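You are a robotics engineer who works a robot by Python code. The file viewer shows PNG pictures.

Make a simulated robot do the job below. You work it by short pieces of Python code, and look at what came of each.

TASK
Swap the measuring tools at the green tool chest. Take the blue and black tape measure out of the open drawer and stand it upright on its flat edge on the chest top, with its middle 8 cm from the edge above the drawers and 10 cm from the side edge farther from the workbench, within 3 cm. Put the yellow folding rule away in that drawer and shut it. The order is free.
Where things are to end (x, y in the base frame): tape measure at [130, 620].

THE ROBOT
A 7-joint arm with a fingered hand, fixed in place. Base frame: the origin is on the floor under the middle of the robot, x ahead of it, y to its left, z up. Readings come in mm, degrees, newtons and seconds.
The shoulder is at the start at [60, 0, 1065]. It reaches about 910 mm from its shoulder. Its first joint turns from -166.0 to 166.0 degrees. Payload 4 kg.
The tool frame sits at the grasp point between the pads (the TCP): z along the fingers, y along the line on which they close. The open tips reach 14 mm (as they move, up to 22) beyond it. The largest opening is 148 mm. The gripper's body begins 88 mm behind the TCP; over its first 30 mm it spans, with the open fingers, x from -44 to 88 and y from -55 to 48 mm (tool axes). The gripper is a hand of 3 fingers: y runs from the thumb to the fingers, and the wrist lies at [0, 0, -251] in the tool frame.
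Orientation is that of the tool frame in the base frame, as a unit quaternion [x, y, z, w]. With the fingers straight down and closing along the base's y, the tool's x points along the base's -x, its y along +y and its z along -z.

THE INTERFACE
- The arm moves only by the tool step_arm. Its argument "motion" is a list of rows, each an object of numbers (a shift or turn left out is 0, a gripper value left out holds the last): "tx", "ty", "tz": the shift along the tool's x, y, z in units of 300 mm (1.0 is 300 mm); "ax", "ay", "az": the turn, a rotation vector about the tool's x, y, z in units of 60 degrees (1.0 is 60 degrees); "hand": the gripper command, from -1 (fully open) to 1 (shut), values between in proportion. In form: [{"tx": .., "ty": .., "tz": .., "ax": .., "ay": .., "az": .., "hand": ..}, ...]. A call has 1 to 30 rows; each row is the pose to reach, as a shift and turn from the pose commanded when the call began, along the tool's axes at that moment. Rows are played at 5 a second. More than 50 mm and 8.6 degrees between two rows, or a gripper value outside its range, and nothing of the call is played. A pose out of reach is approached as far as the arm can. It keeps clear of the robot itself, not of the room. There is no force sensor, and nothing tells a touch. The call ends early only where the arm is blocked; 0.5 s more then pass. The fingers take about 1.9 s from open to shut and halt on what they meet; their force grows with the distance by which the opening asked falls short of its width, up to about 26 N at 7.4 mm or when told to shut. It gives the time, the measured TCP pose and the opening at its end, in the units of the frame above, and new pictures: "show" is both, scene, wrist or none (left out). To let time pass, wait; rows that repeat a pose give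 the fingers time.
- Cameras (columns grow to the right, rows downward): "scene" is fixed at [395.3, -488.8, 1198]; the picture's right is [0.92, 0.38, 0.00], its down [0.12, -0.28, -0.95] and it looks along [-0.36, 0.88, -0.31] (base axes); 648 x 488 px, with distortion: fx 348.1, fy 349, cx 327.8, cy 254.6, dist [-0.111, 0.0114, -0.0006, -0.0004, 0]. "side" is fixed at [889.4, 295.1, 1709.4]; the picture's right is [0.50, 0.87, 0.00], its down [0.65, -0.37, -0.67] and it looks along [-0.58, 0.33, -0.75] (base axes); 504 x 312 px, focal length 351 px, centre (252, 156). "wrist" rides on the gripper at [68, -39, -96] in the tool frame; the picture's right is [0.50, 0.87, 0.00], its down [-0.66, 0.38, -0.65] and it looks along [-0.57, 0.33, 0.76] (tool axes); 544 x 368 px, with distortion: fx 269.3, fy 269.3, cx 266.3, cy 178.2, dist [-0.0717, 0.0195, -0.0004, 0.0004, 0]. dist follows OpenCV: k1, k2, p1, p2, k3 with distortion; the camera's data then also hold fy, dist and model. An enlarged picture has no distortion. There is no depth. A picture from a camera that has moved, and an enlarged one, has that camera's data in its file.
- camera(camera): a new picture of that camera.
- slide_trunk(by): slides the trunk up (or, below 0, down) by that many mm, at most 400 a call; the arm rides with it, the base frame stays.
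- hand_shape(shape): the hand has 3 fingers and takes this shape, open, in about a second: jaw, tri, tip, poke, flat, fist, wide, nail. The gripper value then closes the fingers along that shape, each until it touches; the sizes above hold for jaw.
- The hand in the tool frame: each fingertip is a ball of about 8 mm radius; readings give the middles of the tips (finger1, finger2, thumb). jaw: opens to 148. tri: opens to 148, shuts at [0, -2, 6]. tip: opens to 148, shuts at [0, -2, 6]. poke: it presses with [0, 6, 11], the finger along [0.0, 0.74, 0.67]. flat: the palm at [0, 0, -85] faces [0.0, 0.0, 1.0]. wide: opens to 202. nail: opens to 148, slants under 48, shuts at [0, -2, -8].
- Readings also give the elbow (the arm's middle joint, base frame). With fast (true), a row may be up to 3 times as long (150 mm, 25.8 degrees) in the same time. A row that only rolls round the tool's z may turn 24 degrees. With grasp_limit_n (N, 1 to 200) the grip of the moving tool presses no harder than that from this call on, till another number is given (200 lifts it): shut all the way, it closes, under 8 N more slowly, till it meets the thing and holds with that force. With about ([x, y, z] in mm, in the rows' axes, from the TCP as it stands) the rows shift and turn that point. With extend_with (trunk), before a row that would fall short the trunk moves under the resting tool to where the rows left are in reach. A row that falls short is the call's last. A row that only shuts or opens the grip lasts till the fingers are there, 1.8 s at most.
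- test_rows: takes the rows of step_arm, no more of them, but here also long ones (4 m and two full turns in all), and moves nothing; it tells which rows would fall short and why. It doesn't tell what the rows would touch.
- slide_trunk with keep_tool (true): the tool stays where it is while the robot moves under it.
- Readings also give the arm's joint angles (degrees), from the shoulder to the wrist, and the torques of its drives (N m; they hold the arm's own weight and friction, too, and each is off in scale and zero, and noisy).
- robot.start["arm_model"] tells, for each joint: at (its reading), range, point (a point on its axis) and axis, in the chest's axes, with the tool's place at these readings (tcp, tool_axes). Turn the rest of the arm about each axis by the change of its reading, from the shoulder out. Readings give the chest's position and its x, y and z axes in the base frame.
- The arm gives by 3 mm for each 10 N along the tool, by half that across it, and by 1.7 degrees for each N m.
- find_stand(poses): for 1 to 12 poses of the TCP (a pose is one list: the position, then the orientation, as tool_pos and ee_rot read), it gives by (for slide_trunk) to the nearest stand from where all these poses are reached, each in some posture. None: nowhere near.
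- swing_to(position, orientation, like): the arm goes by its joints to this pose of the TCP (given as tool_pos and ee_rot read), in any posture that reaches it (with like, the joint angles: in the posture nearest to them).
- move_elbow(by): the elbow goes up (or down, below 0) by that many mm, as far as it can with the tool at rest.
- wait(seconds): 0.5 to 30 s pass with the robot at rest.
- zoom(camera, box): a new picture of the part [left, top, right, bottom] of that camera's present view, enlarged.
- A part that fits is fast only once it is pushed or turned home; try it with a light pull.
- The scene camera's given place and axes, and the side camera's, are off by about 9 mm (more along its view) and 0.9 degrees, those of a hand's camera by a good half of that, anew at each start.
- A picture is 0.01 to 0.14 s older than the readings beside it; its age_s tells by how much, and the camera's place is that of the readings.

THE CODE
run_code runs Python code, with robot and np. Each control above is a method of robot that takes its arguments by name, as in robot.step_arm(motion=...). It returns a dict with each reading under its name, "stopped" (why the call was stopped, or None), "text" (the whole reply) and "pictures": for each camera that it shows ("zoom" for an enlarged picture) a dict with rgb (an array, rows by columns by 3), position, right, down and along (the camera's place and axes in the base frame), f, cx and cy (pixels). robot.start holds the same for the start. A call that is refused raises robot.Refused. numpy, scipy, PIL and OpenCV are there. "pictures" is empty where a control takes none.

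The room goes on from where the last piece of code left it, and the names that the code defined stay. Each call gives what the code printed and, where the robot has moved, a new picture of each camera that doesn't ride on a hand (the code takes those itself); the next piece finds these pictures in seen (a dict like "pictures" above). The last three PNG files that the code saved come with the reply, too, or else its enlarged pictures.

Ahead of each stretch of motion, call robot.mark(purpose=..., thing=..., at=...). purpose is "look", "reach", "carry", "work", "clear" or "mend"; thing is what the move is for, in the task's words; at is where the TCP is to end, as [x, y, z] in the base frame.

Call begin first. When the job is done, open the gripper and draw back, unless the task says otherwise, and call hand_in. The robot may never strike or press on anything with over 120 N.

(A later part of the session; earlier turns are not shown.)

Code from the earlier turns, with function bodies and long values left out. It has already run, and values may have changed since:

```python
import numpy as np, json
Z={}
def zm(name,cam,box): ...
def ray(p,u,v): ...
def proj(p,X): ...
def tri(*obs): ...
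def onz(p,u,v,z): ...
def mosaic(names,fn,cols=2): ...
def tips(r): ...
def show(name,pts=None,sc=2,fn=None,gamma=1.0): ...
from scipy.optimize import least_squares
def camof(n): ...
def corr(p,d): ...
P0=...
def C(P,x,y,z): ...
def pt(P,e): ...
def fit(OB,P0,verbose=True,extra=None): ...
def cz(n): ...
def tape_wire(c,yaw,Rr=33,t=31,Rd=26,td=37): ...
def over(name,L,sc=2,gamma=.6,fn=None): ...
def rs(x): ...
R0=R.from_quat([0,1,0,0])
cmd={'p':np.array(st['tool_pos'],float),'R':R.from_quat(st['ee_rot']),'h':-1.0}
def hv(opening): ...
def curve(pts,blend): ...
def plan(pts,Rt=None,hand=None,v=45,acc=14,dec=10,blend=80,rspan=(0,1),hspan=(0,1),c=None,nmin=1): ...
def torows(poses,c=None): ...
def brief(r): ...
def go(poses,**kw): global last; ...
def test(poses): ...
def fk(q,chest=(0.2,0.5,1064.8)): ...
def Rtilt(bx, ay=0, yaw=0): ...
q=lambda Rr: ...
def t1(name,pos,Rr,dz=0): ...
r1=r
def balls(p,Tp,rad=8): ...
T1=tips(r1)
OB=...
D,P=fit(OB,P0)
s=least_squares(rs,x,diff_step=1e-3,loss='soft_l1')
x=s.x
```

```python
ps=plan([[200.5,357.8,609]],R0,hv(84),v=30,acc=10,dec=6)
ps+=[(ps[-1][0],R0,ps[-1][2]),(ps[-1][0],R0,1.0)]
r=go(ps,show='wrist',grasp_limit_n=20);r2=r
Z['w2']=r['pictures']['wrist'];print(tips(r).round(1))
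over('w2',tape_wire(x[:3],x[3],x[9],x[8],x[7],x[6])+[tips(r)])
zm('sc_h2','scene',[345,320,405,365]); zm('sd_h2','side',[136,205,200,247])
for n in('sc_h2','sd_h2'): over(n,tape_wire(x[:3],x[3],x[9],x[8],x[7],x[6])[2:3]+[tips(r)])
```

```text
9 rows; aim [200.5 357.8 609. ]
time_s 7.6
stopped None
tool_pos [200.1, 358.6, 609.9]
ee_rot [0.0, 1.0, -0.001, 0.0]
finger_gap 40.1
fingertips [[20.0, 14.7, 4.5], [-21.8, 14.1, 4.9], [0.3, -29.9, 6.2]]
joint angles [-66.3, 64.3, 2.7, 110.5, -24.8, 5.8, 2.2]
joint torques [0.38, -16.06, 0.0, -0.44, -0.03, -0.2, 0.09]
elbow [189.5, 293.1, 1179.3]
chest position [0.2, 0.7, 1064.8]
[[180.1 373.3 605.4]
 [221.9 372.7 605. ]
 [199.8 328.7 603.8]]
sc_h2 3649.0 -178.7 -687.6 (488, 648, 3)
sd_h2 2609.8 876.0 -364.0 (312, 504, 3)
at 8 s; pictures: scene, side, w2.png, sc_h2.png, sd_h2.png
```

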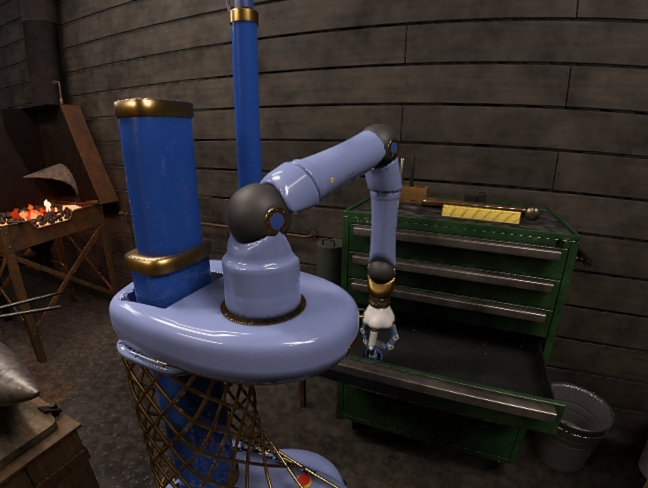

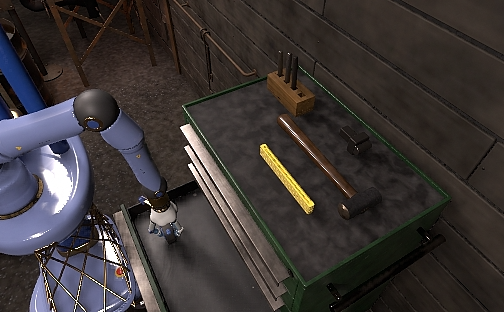

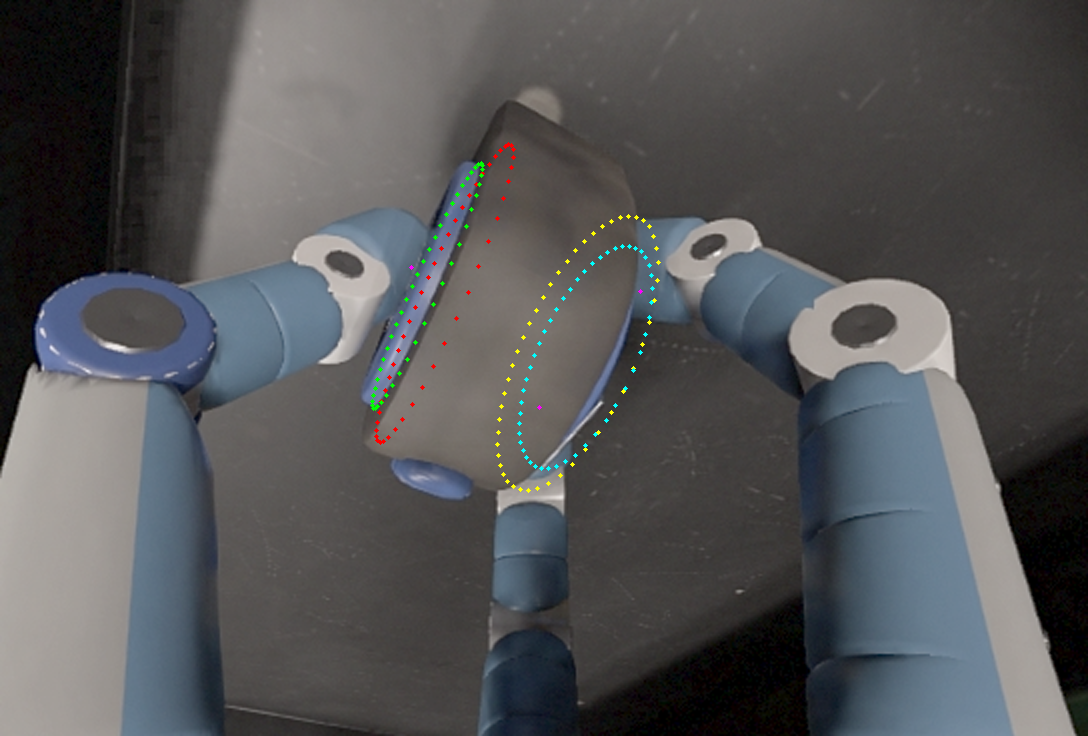

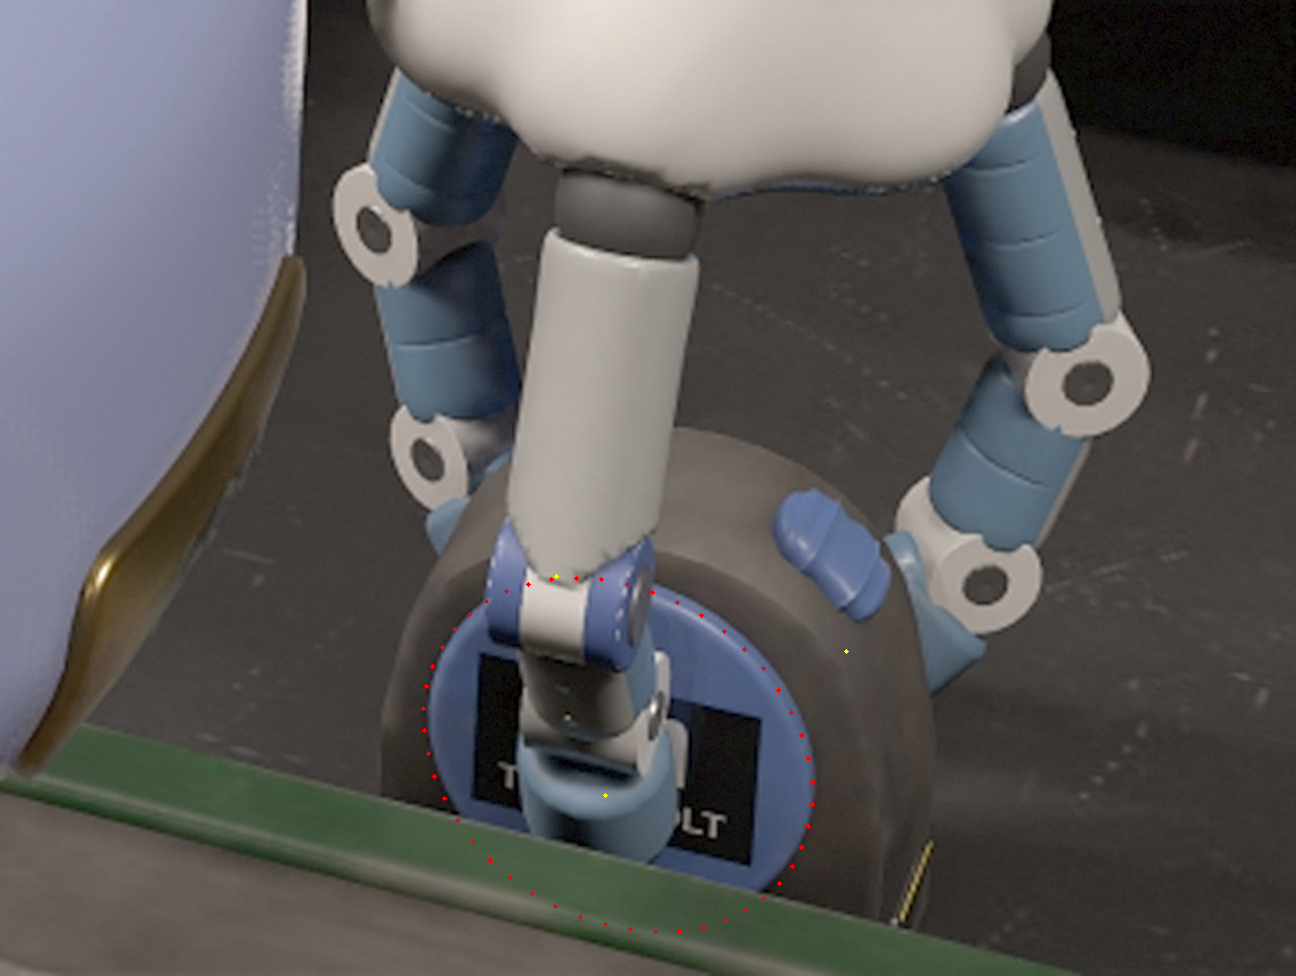

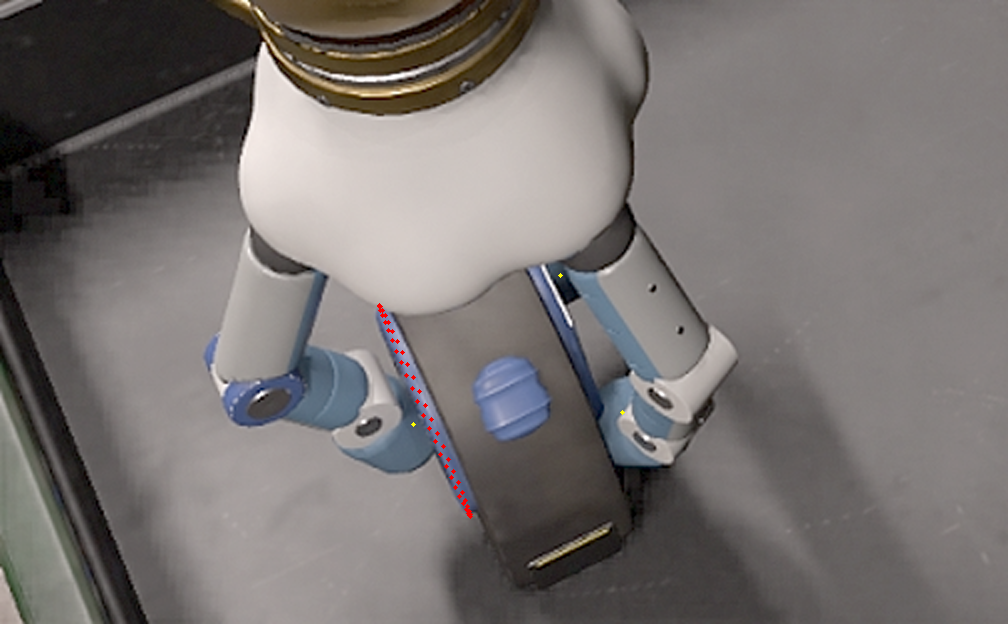

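```python
robot.mark(purpose='carry',thing='blue and black tape measure',at=[128,626,996])
r=robot.slide_trunk(by=88);print(r['text']);r3=r
cmd['p']=cmd['p']+[0,0,r['chest position'][2]-r2['chest position'][2]]
Z['w3']=robot.camera(camera='wrist')['pictures']['wrist']
dz=np.array(r3['tool_pos'])-r2['tool_pos']
over('w3',tape_wire(x[:3]+dz,x[3],x[9],x[8],x[7],x[6])+[tips(r)])
zm('sc_h3','scene',[345,290,405,335]); zm('sd_h3','side',[130,190,210,247])
for n in('sc_h3','sd_h3'): over(n,tape_wire(x[:3]+dz,x[3],x[9],x[8],x[7],x[6])[0:3:2]+[tips(r)])
```

```text
time_s: 9.3
tool_pos: [198.8, 359.8, 696.4]
ee_rot: [0.0, 1.0, -0.001, 0.0]
finger_gap: 35.0
shape: jaw
fingertips: [[7.8, 12.8, 0.2], [-8.3, 12.7, 1.7], [0.0, -28.9, 6.0]]
joint angles: [-66.2, 63.9, 2.8, 110.7, -24.9, 5.9, 2.2]
joint torques: [0.92, -17.44, 0.24, -0.43, 0.01, 0.03, 0.04]
elbow: [185.8, 293.5, 1265.7]
trunk travel left (down, up): [-588.0, 2.0]
chest position: [0.6, -0.6, 1149.7]
chest axes: [[1.0, 0.0, 0.0], [0.0, 1.0, -0.0003], [0.0, 0.0003, 1.0]]
sc_h3 3704.0 -183.5 -376.6 (488, 648, 3)
sd_h3 1923.0 700.8 -186.1 (312, 504, 3)
at 9 s; pictures: scene, side, w3.png, sc_h3.png, sd_h3.png
```

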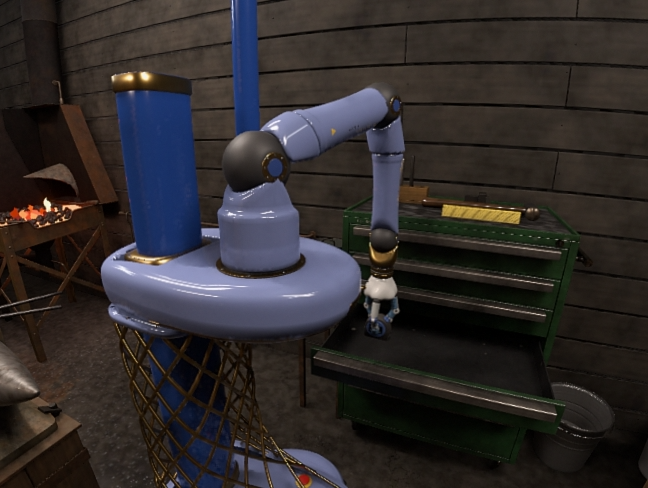

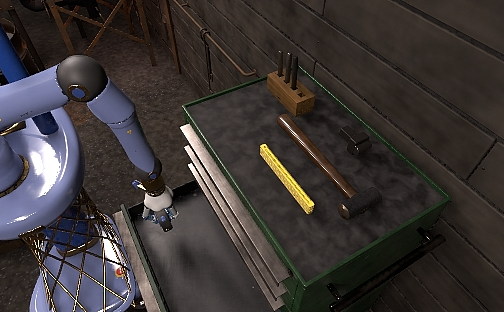

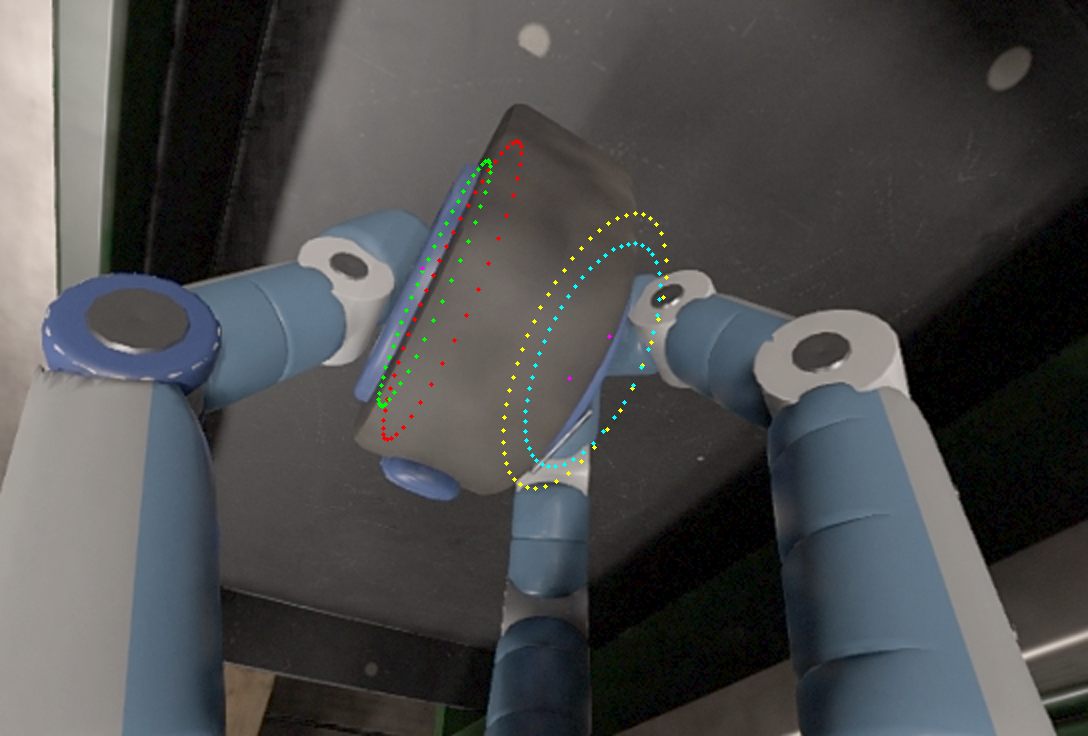

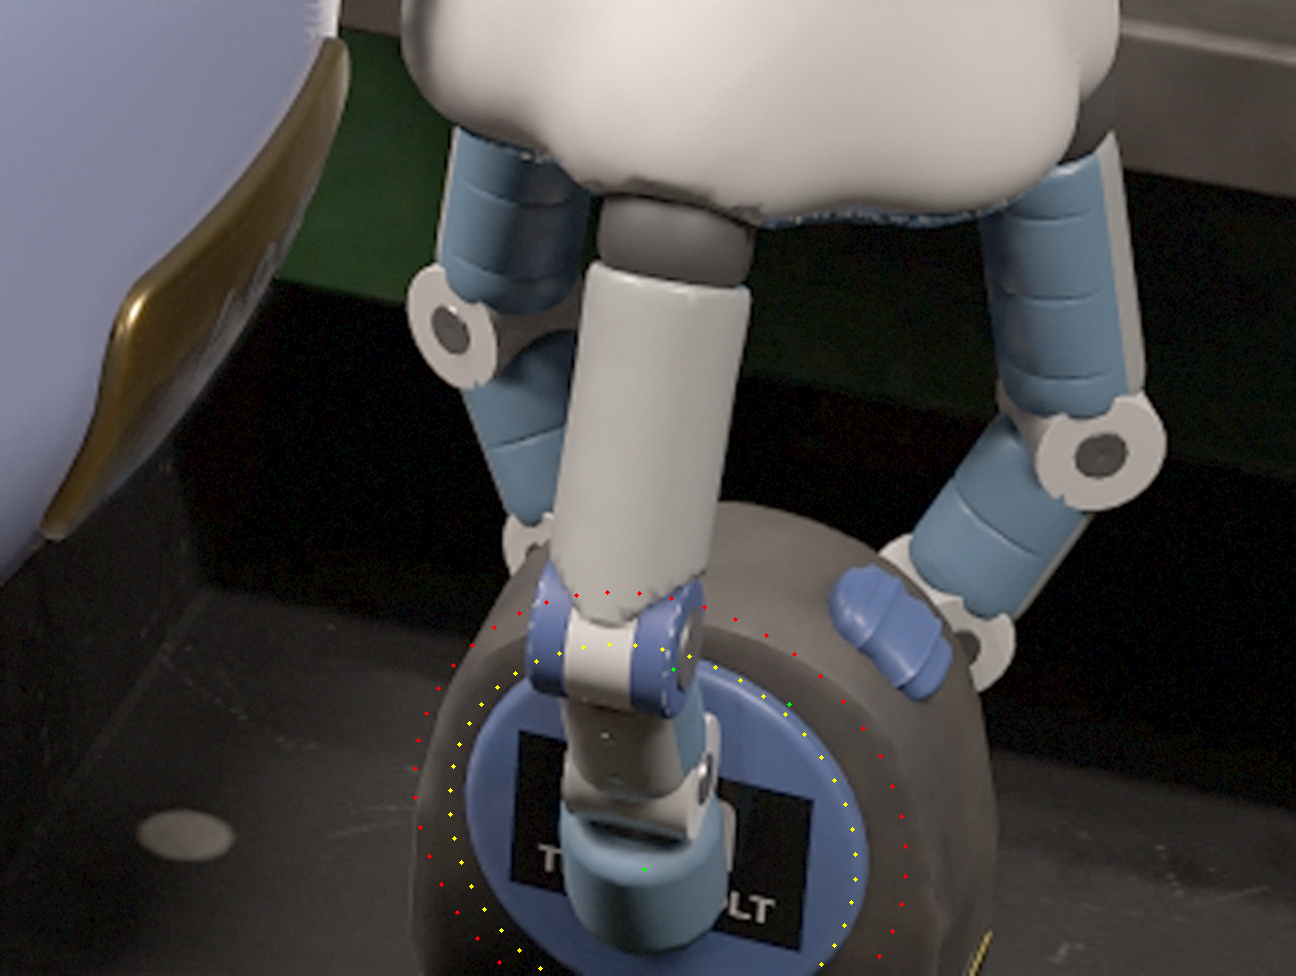

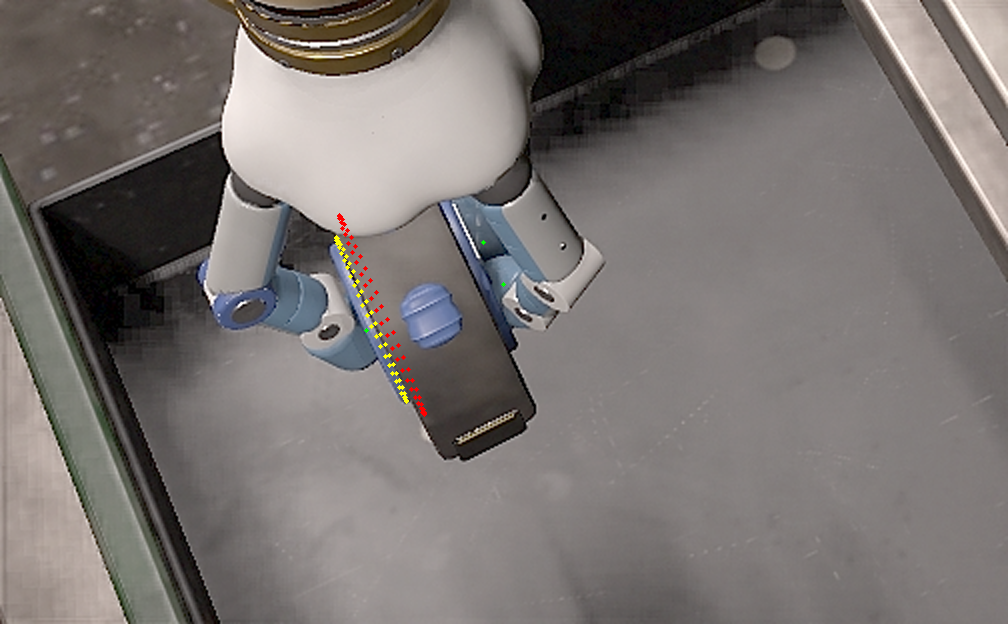

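```python
cmd['p']=np.array([200.5,357.8,697.])
ps=plan([[185,385,1048],[127,626,1048],[127,626,1012]],R0,1.0,v=42,acc=10,dec=7,blend=[140,45])
print(np.array([p for p,_,_ in ps]).round(0));test(ps)
r=go(ps,show='wrist');r4=r;Z['w4']=r['pictures']['wrist']
dz=np.array(r4['tool_pos'])-r2['tool_pos']
over('w4',tape_wire(x[:3]+dz,x[3],x[9],x[8],x[7],x[6])+[tips(r)])
zm('sc_h4','scene',[335,165,425,230]); zm('sd_h4','side',[180,60,284,135])
for n in('sc_h4','sd_h4'): over(n,tape_wire(x[:3]+dz,x[3],x[9],x[8],x[7],x[6])[0:3:2]+[tips(r)])
```

```text
[[ 200.  358.  703.]
 [ 200.  360.  719.]
 [ 198.  361.  744.]
 [ 197.  364.  779.]
 [ 195.  367.  819.]
 [ 193.  370.  860.]
 [ 192.  374.  901.]
 [ 189.  379.  941.]
 [ 185.  391.  980.]
 [ 179.  413. 1013.]
 [ 171.  445. 1036.]
 [ 161.  483. 1047.]
 [ 152.  523. 1048.]
 [ 143.  559. 1048.]
 [ 136.  589. 1048.]
 [ 130.  612. 1041.]
 [ 128.  623. 1028.]
 [ 127.  626. 1017.]
 [ 127.  626. 1012.]]
every row is in reach
fingertips at the last pose, as now bent (base frame): [[119.0, 639.0, 1012.0], [134.0, 639.0, 1012.0], [126.0, 597.0, 1007.0]]
19 rows; aim [ 127.  626. 1012.]
time_s 13.6
stopped None
tool_pos [124.6, 626.8, 1012.8]
ee_rot [0.0, 1.0, -0.001, 0.0]
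finger_gap 34.8
fingertips [[6.2, 12.4, 0.1], [-6.6, 12.2, 1.1], [0.0, -28.9, 6.0]]
joint angles [-77.1, 59.7, 19.4, 43.9, -17.0, 78.4, 0.7]
joint torques [0.77, -22.59, 1.58, -5.21, -0.02, -0.01, 0.11]
elbow [116.4, 303.7, 1294.6]
chest position [0.4, -0.1, 1153.1]
sc_h4 2462.5 -51.3 651.8 (488, 648, 3)
sd_h4 1461.5 335.2 399.4 (312, 504, 3)
at 14 s; pictures: scene, side, w4.png, sc_h4.png, sd_h4.png
```

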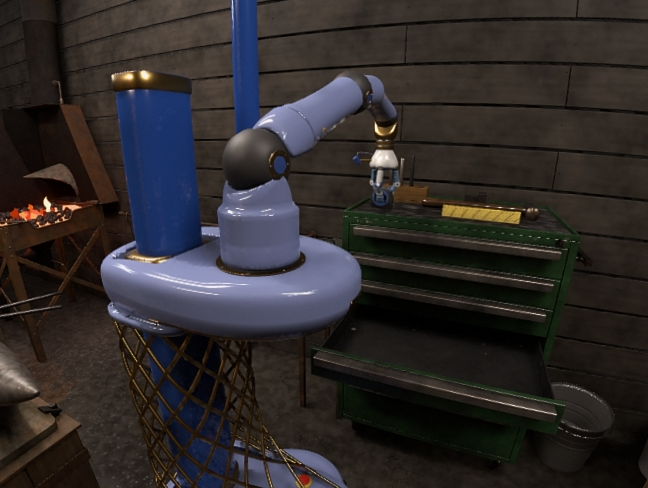

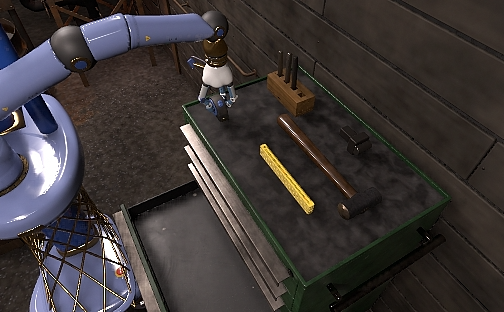

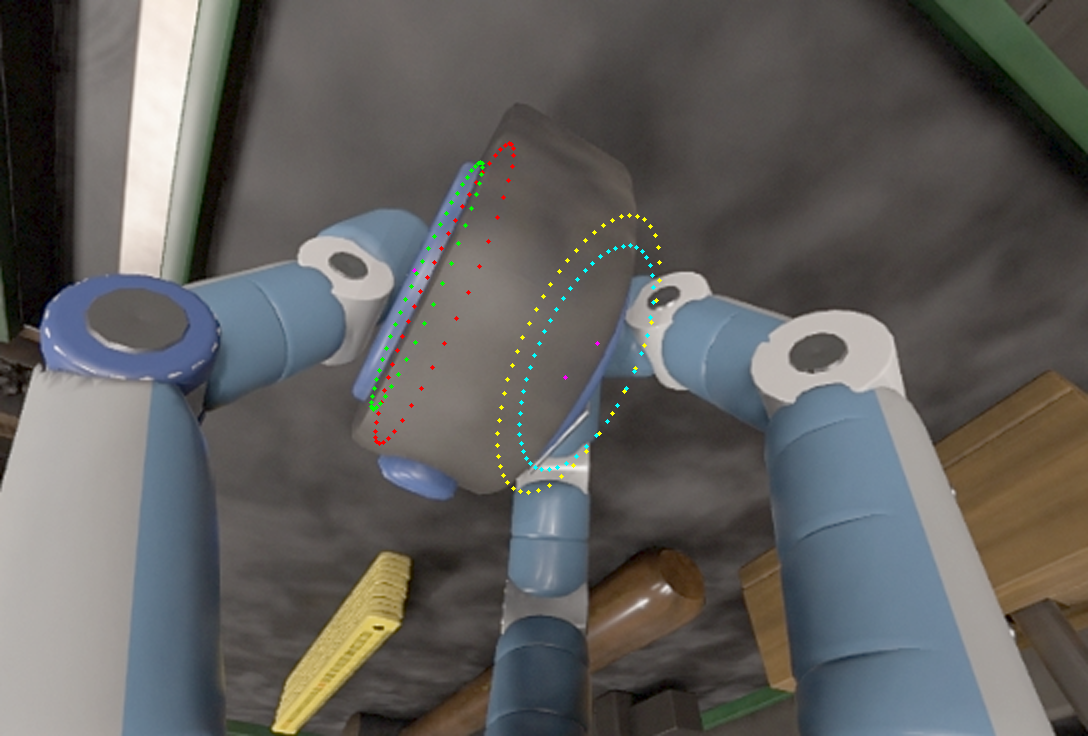

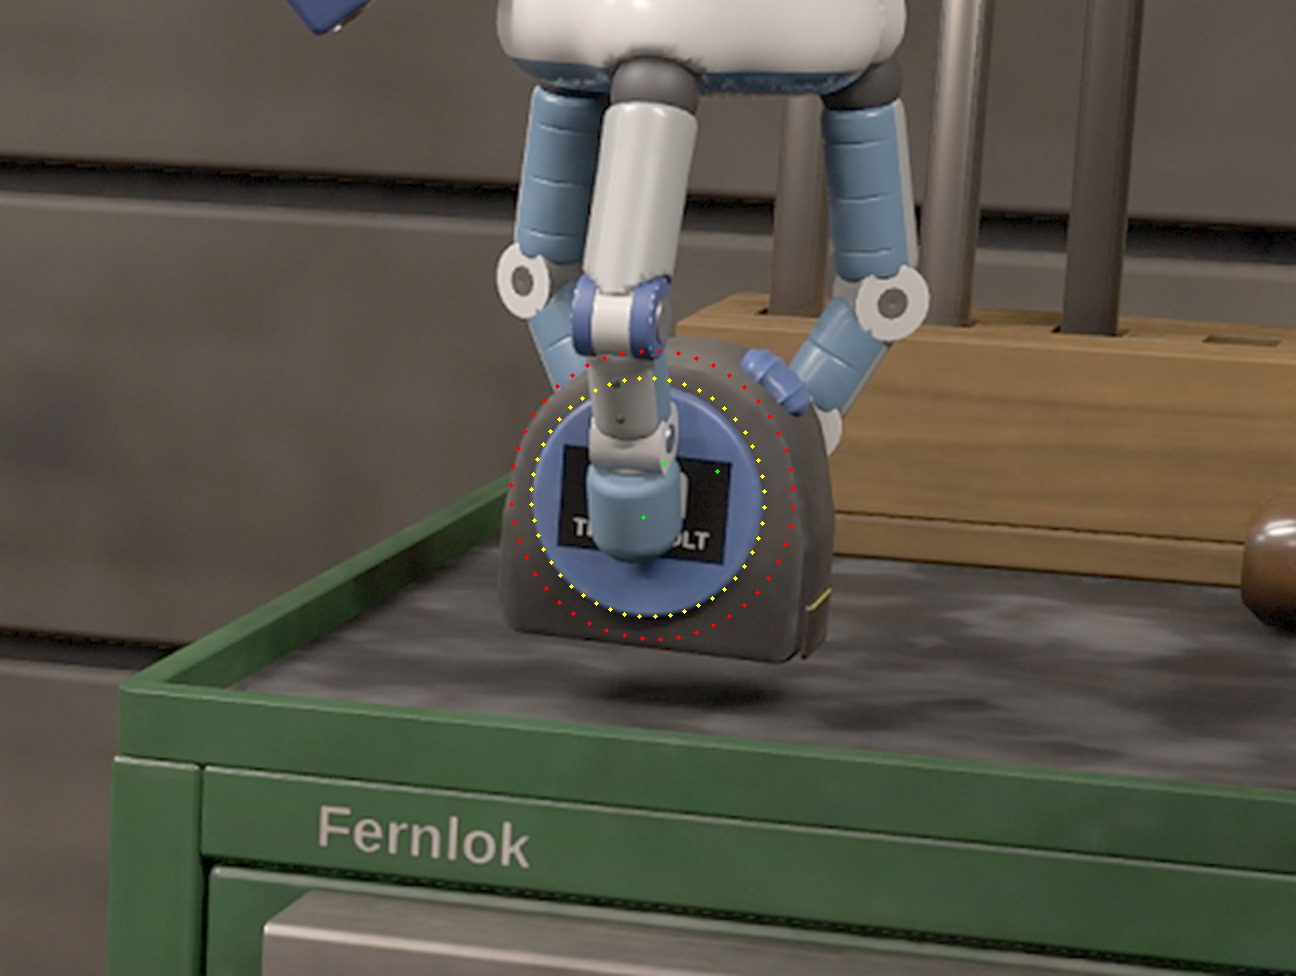

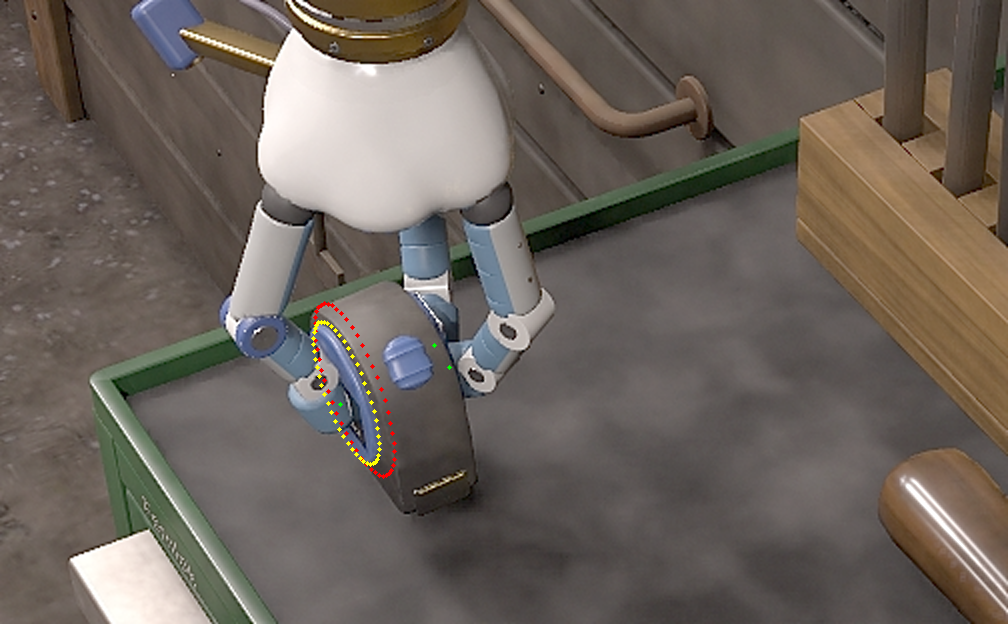

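```python
def ony(p,u,v,y):
    o,d=ray(p,u,v);return (o+d*(y-o[1])/d[1]).round(1)
print('bottom edge',ony(cz('sc_h4'),520/2,631/2,606),ony(cz('sc_h4'),783/2,661/2,606))
print('hook',tri((cz('sc_h4'),809/2,608/2),(cz('sd_h4'),415/2,493/2)),tri((cz('sc_h4'),829/2,590/2),(cz('sd_h4'),466/2,473/2)))
print('hook in drawer',tri((cz('sc_tape2'),947/2,818/2),(cz('sd_tape2'),544/2,540/2)),'floor',P['zf'])
print('block corner',tri((cz('sc_fl'),677/2,76/2),(cz('sd_h4'),798/2,234/2)))
zm('w4_rule','wrist',[120,262,260,368])
def box(c,L,W,H,yaw=0,n=12):
    an=np.radians(yaw);ex=np.array([np.cos(an),np.sin(an),0]);ey=np.array([-np.sin(an),np.cos(an),0]);ez=np.array([0,0,1.]);c=np.array(c,float)
    out=[]
    for sz in(0,1):
        cs=[c+sx*L/2*ex+sy*W/2*ey+sz*H*ez for sx,sy in[(-1,-1),(1,-1),(1,1),(-1,1),(-1,-1)]]
        out.append(np.vstack([np.linspace(cs[i],cs[i+1],n if i%2==0 else 3) for i in range(4)]))
    return out
B=box([436,659.5,960.4],234,16,35.6,0)
over('w4_rule',B);over('sd_rule',B);over('sc_rule',B)
```

```text
bottom edge [ 95.  606.  976.8] [156.9 606.  975.3]
hook (array([161.4, 608.3, 987.6]), [0.2, 0.2]) (array([161.4, 629. , 988.1]), [0.1, 0.1])
hook in drawer (array([237.8, 340.7, 586.8]), [0.1, 0.1]) floor 573.6784180592731
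block corner (array([ 74.8, 825. , 962.4]), [0.8, 0.8])
w4_rule 867.6 530.1 -272.1 (371, 544, 3)
at 14 s; pictures: w4_rule.png, sd_rule.png, sc_rule.png
```

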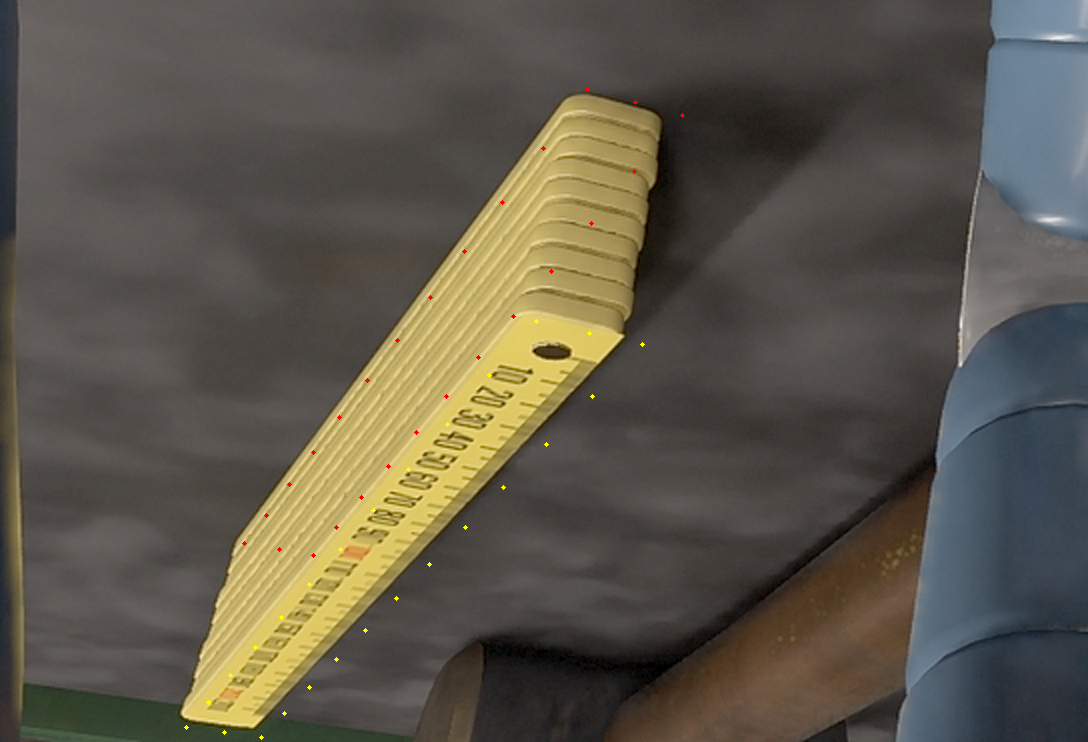

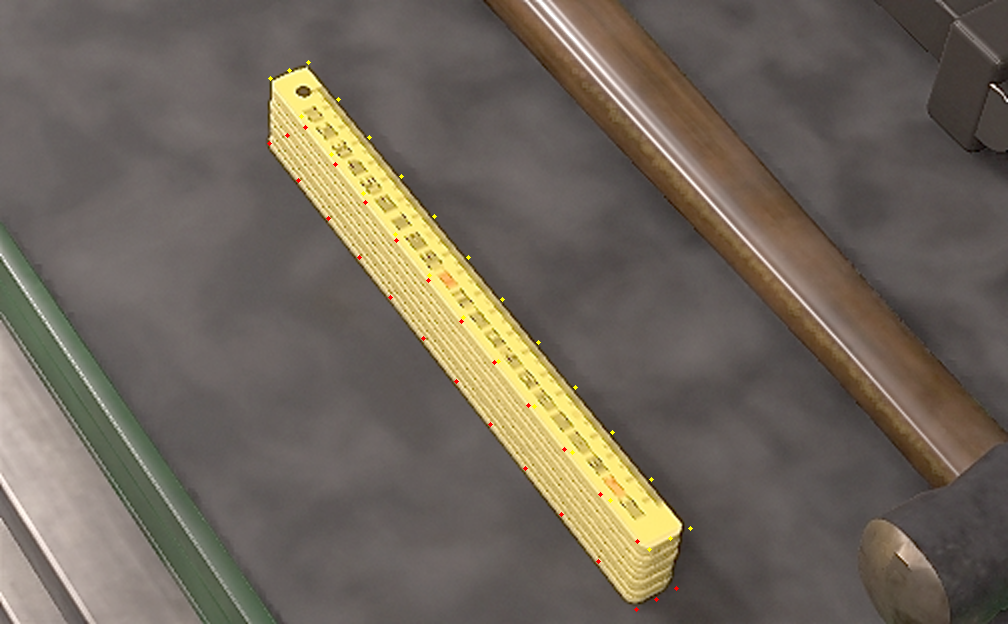

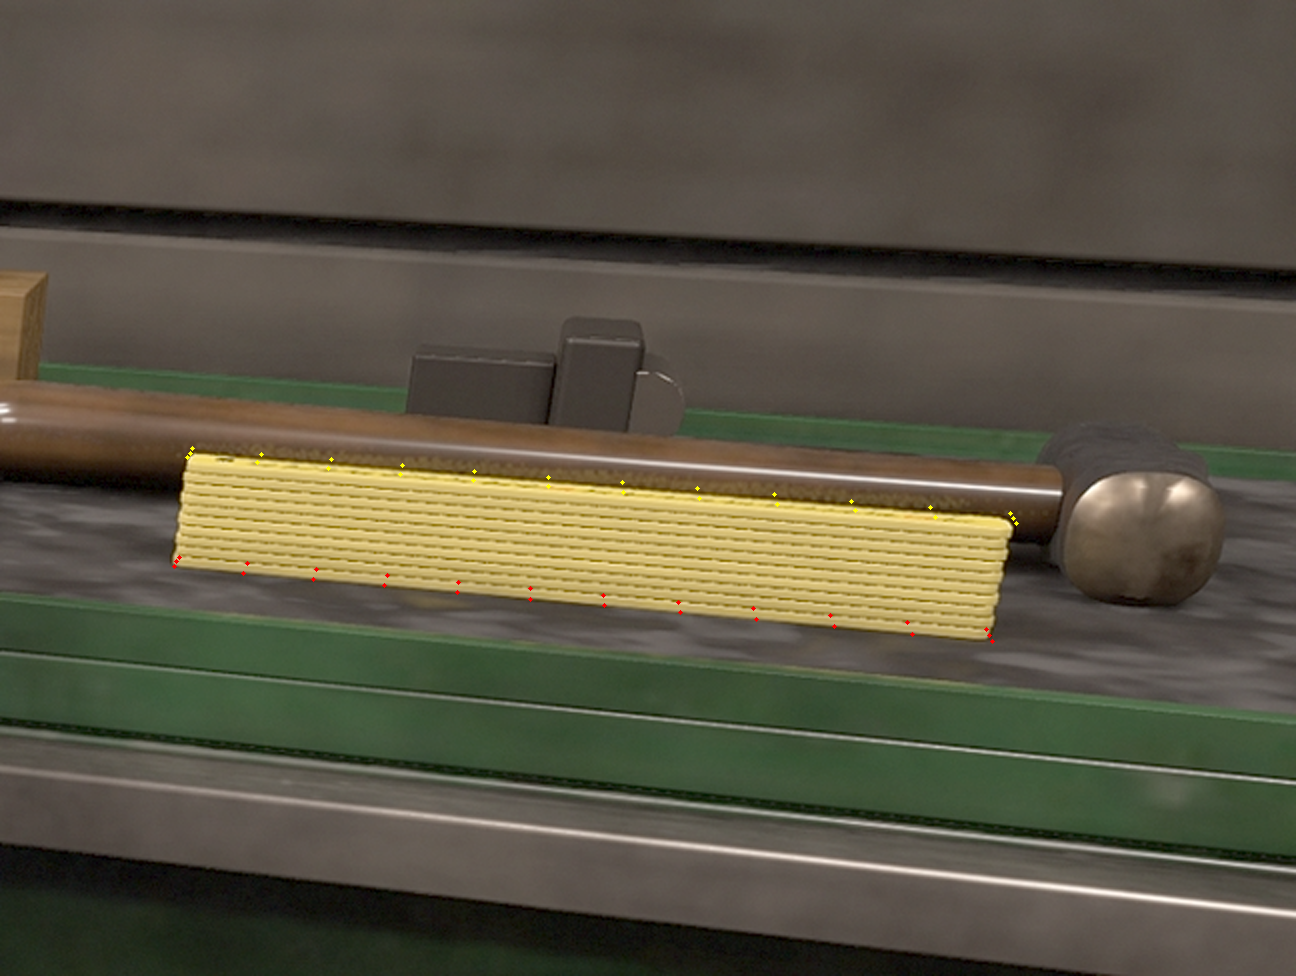

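```python
ps=plan([[129,626.5,996]],Rtilt(-2),1.0,v=6,acc=3,dec=1.5)
ps+=[ps[-1]]
r=go(ps);r5=r
zm('sc_h5','scene',[335,165,425,230])
print('bottom edge guess',proj(cz('sc_h5'),[[97,604,961],[159,604,961]])*2)
over('sc_h5',[np.linspace([97,604,961],[159,604,961],6)])
```

```text
7 rows; aim [129.  626.5 996. ]
time_s 15.0
stopped None
tool_pos [128.2, 627.0, 996.5]
ee_rot [0.0, 1.0, -0.014, 0.001]
finger_gap 34.8
fingertips [[6.4, 11.8, 1.0], [-6.5, 12.3, 0.1], [0.0, -28.9, 6.0]]
joint angles [-77.6, 62.8, 19.0, 40.4, -17.3, 80.3, 0.0]
joint torques [0.71, -22.5, 1.35, -5.4, 0.0, -0.02, 0.09]
elbow [115.7, 309.8, 1277.6]
chest position [0.4, -0.1, 1153.2]
sc_h5 2462.5 -51.3 651.8 (488, 648, 3)
bottom edge guess [[522.48603013 700.69338289]
 [785.67423631 725.48337791]]
at 15 s; pictures: scene, side, sc_h5.png
```

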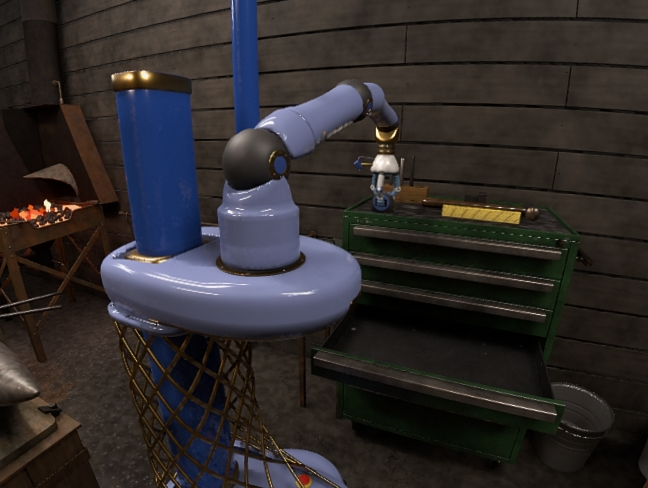

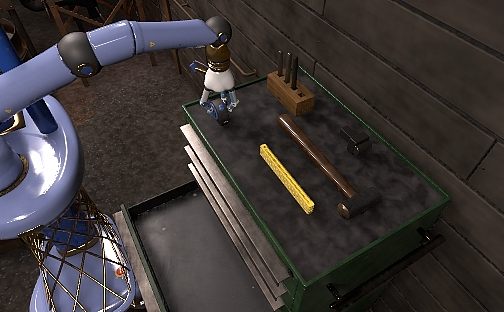

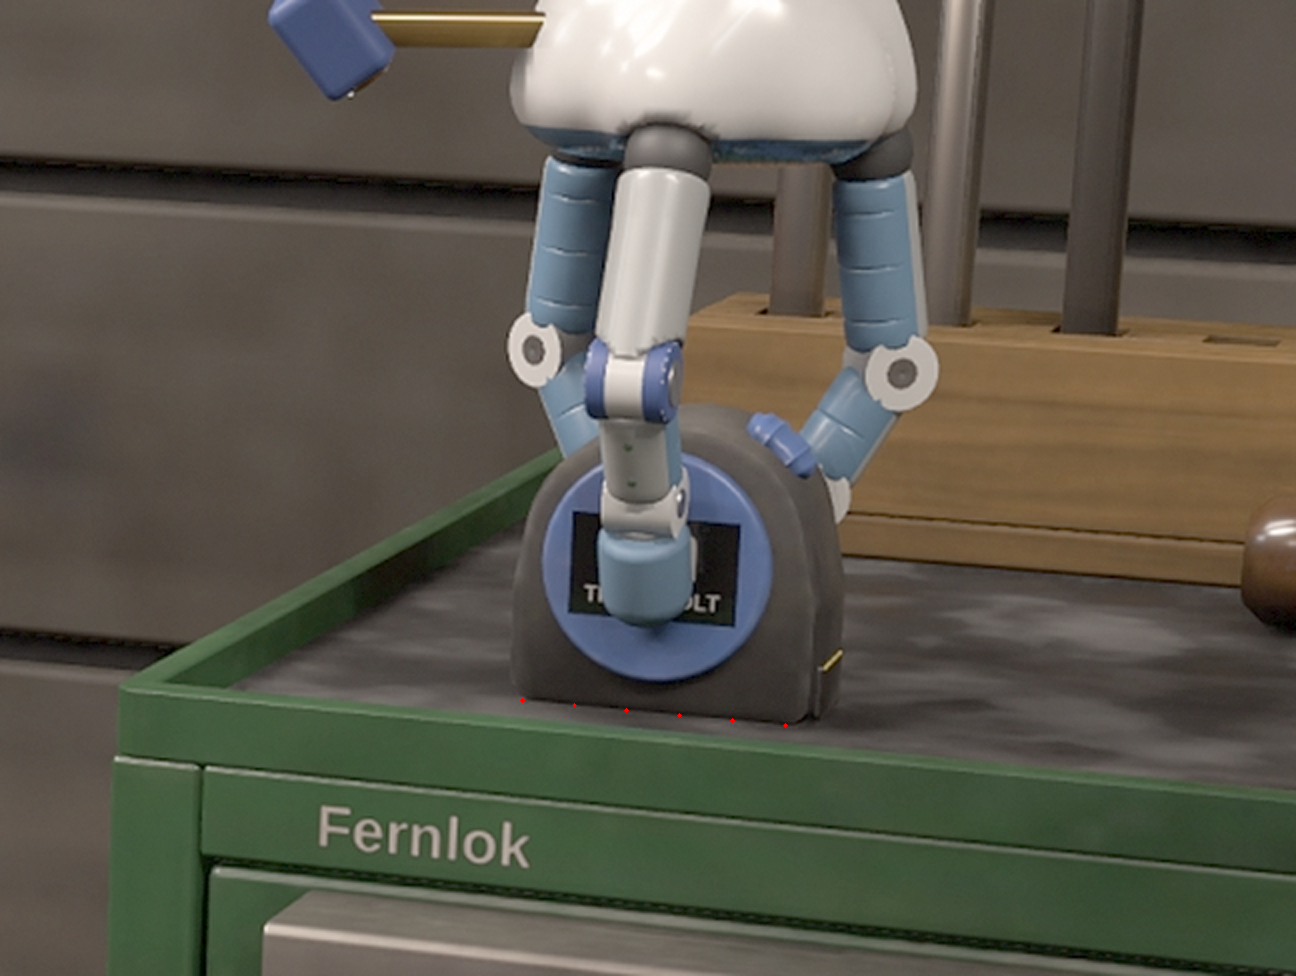

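```python
robot.mark(purpose='clear',thing='blue and black tape measure',at=[129,625,1060])
r=go([(cmd['p'].copy(),cmd['R'],hv(86))])
Rr=Rtilt(22,15)
robot.mark(purpose='reach',thing='yellow folding rule',at=[430,660,986])
ps=plan([[129,624,1078],[424,653,1078],[428,658,1036]],Rr,hv(54),v=40,acc=10,dec=8,blend=[40,40],rspan=(0.14,0.85),hspan=(0.35,0.9))
print(np.array([np.r_[p,np.linalg.norm(p-251*Rk.apply([0,0,1])-[60,0,1153])] for p,Rk,_ in ps]).round(0));test(ps)
r=go(ps,show='wrist');r6=r;Z['w6']=r['pictures']['wrist']
B=box([436,658,961],234,16,34.6,0)
over('w6',B+[tips(r)])
zm('sc_h6','scene',[425,160,545,240]); zm('sd_h6','side',[215,115,355,217])
for n in('sc_h6','sd_h6'): over(n,B+balls(cz(n),tips(r)))
print(tips(r).round(1))
```

```text
1 rows; aim [129.  626.5 996. ]
time_s 16.8
stopped None
tool_pos [128.2, 627.2, 996.1]
ee_rot [0.0, 1.0, -0.014, 0.001]
finger_gap 85.4
fingertips [[44.1, 26.4, 5.8], [-43.1, 24.8, 5.8], [0.3, -51.2, 6.5]]
joint angles [-77.6, 62.9, 19.0, 40.2, -17.2, 80.3, 0.0]
joint torques [0.78, -20.72, 1.12, -4.82, -0.01, 0.04, 0.11]
elbow [116.1, 311.0, 1271.4]
chest position [0.4, -0.3, 1153.2]
[[ 129.  626. 1002.  647.]
 [ 129.  626. 1016.  648.]
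 [ 129.  625. 1039.  652.]
 [ 139.  625. 1069.  653.]
 [ 174.  628. 1078.  648.]
 [ 212.  632. 1078.  643.]
 [ 249.  636. 1078.  639.]
 [ 286.  639. 1078.  636.]
 [ 323.  643. 1078.  635.]
 [ 360.  647. 1078.  636.]
 [ 393.  650. 1077.  638.]
 [ 416.  653. 1068.  648.]
 [ 425.  656. 1052.  651.]
 [ 428.  657. 1041.  652.]
 [ 428.  658. 1036.  651.]]
every row is in reach
fingertips at the last pose, as now bent (base frame): [[384.0, 685.0, 1029.0], [468.0, 684.0, 1052.0], [434.0, 613.0, 1013.0]]
15 rows; aim [ 428.  658. 1036.]
time_s 20.3
stopped None
tool_pos [427.6, 658.8, 1036.6]
ee_rot [-0.026, 0.973, 0.191, 0.129]
finger_gap 54.3
fingertips [[30.1, 17.9, 6.4], [-30.8, 18.6, 5.7], [-0.2, -34.9, 5.7]]
joint angles [-56.2, 63.8, 17.5, 35.8, -20.6, 55.5, -24.8]
joint torques [1.24, -21.84, 0.63, -5.43, -0.2, -0.47, 0.12]
elbow [229.5, 268.6, 1273.6]
chest position [0.4, -0.3, 1153.2]
sc_h6 1712.9 -483.0 525.0 (488, 648, 3)
sd_h6 1074.6 151.1 125.4 (312, 504, 3)
[[ 398.3  677.8 1029.6]
 [ 456.9  678.2 1046.3]
 [ 432.7  628.6 1018.8]]
at 20 s; pictures: scene, side, w6.png, sc_h6.png, sd_h6.png
```

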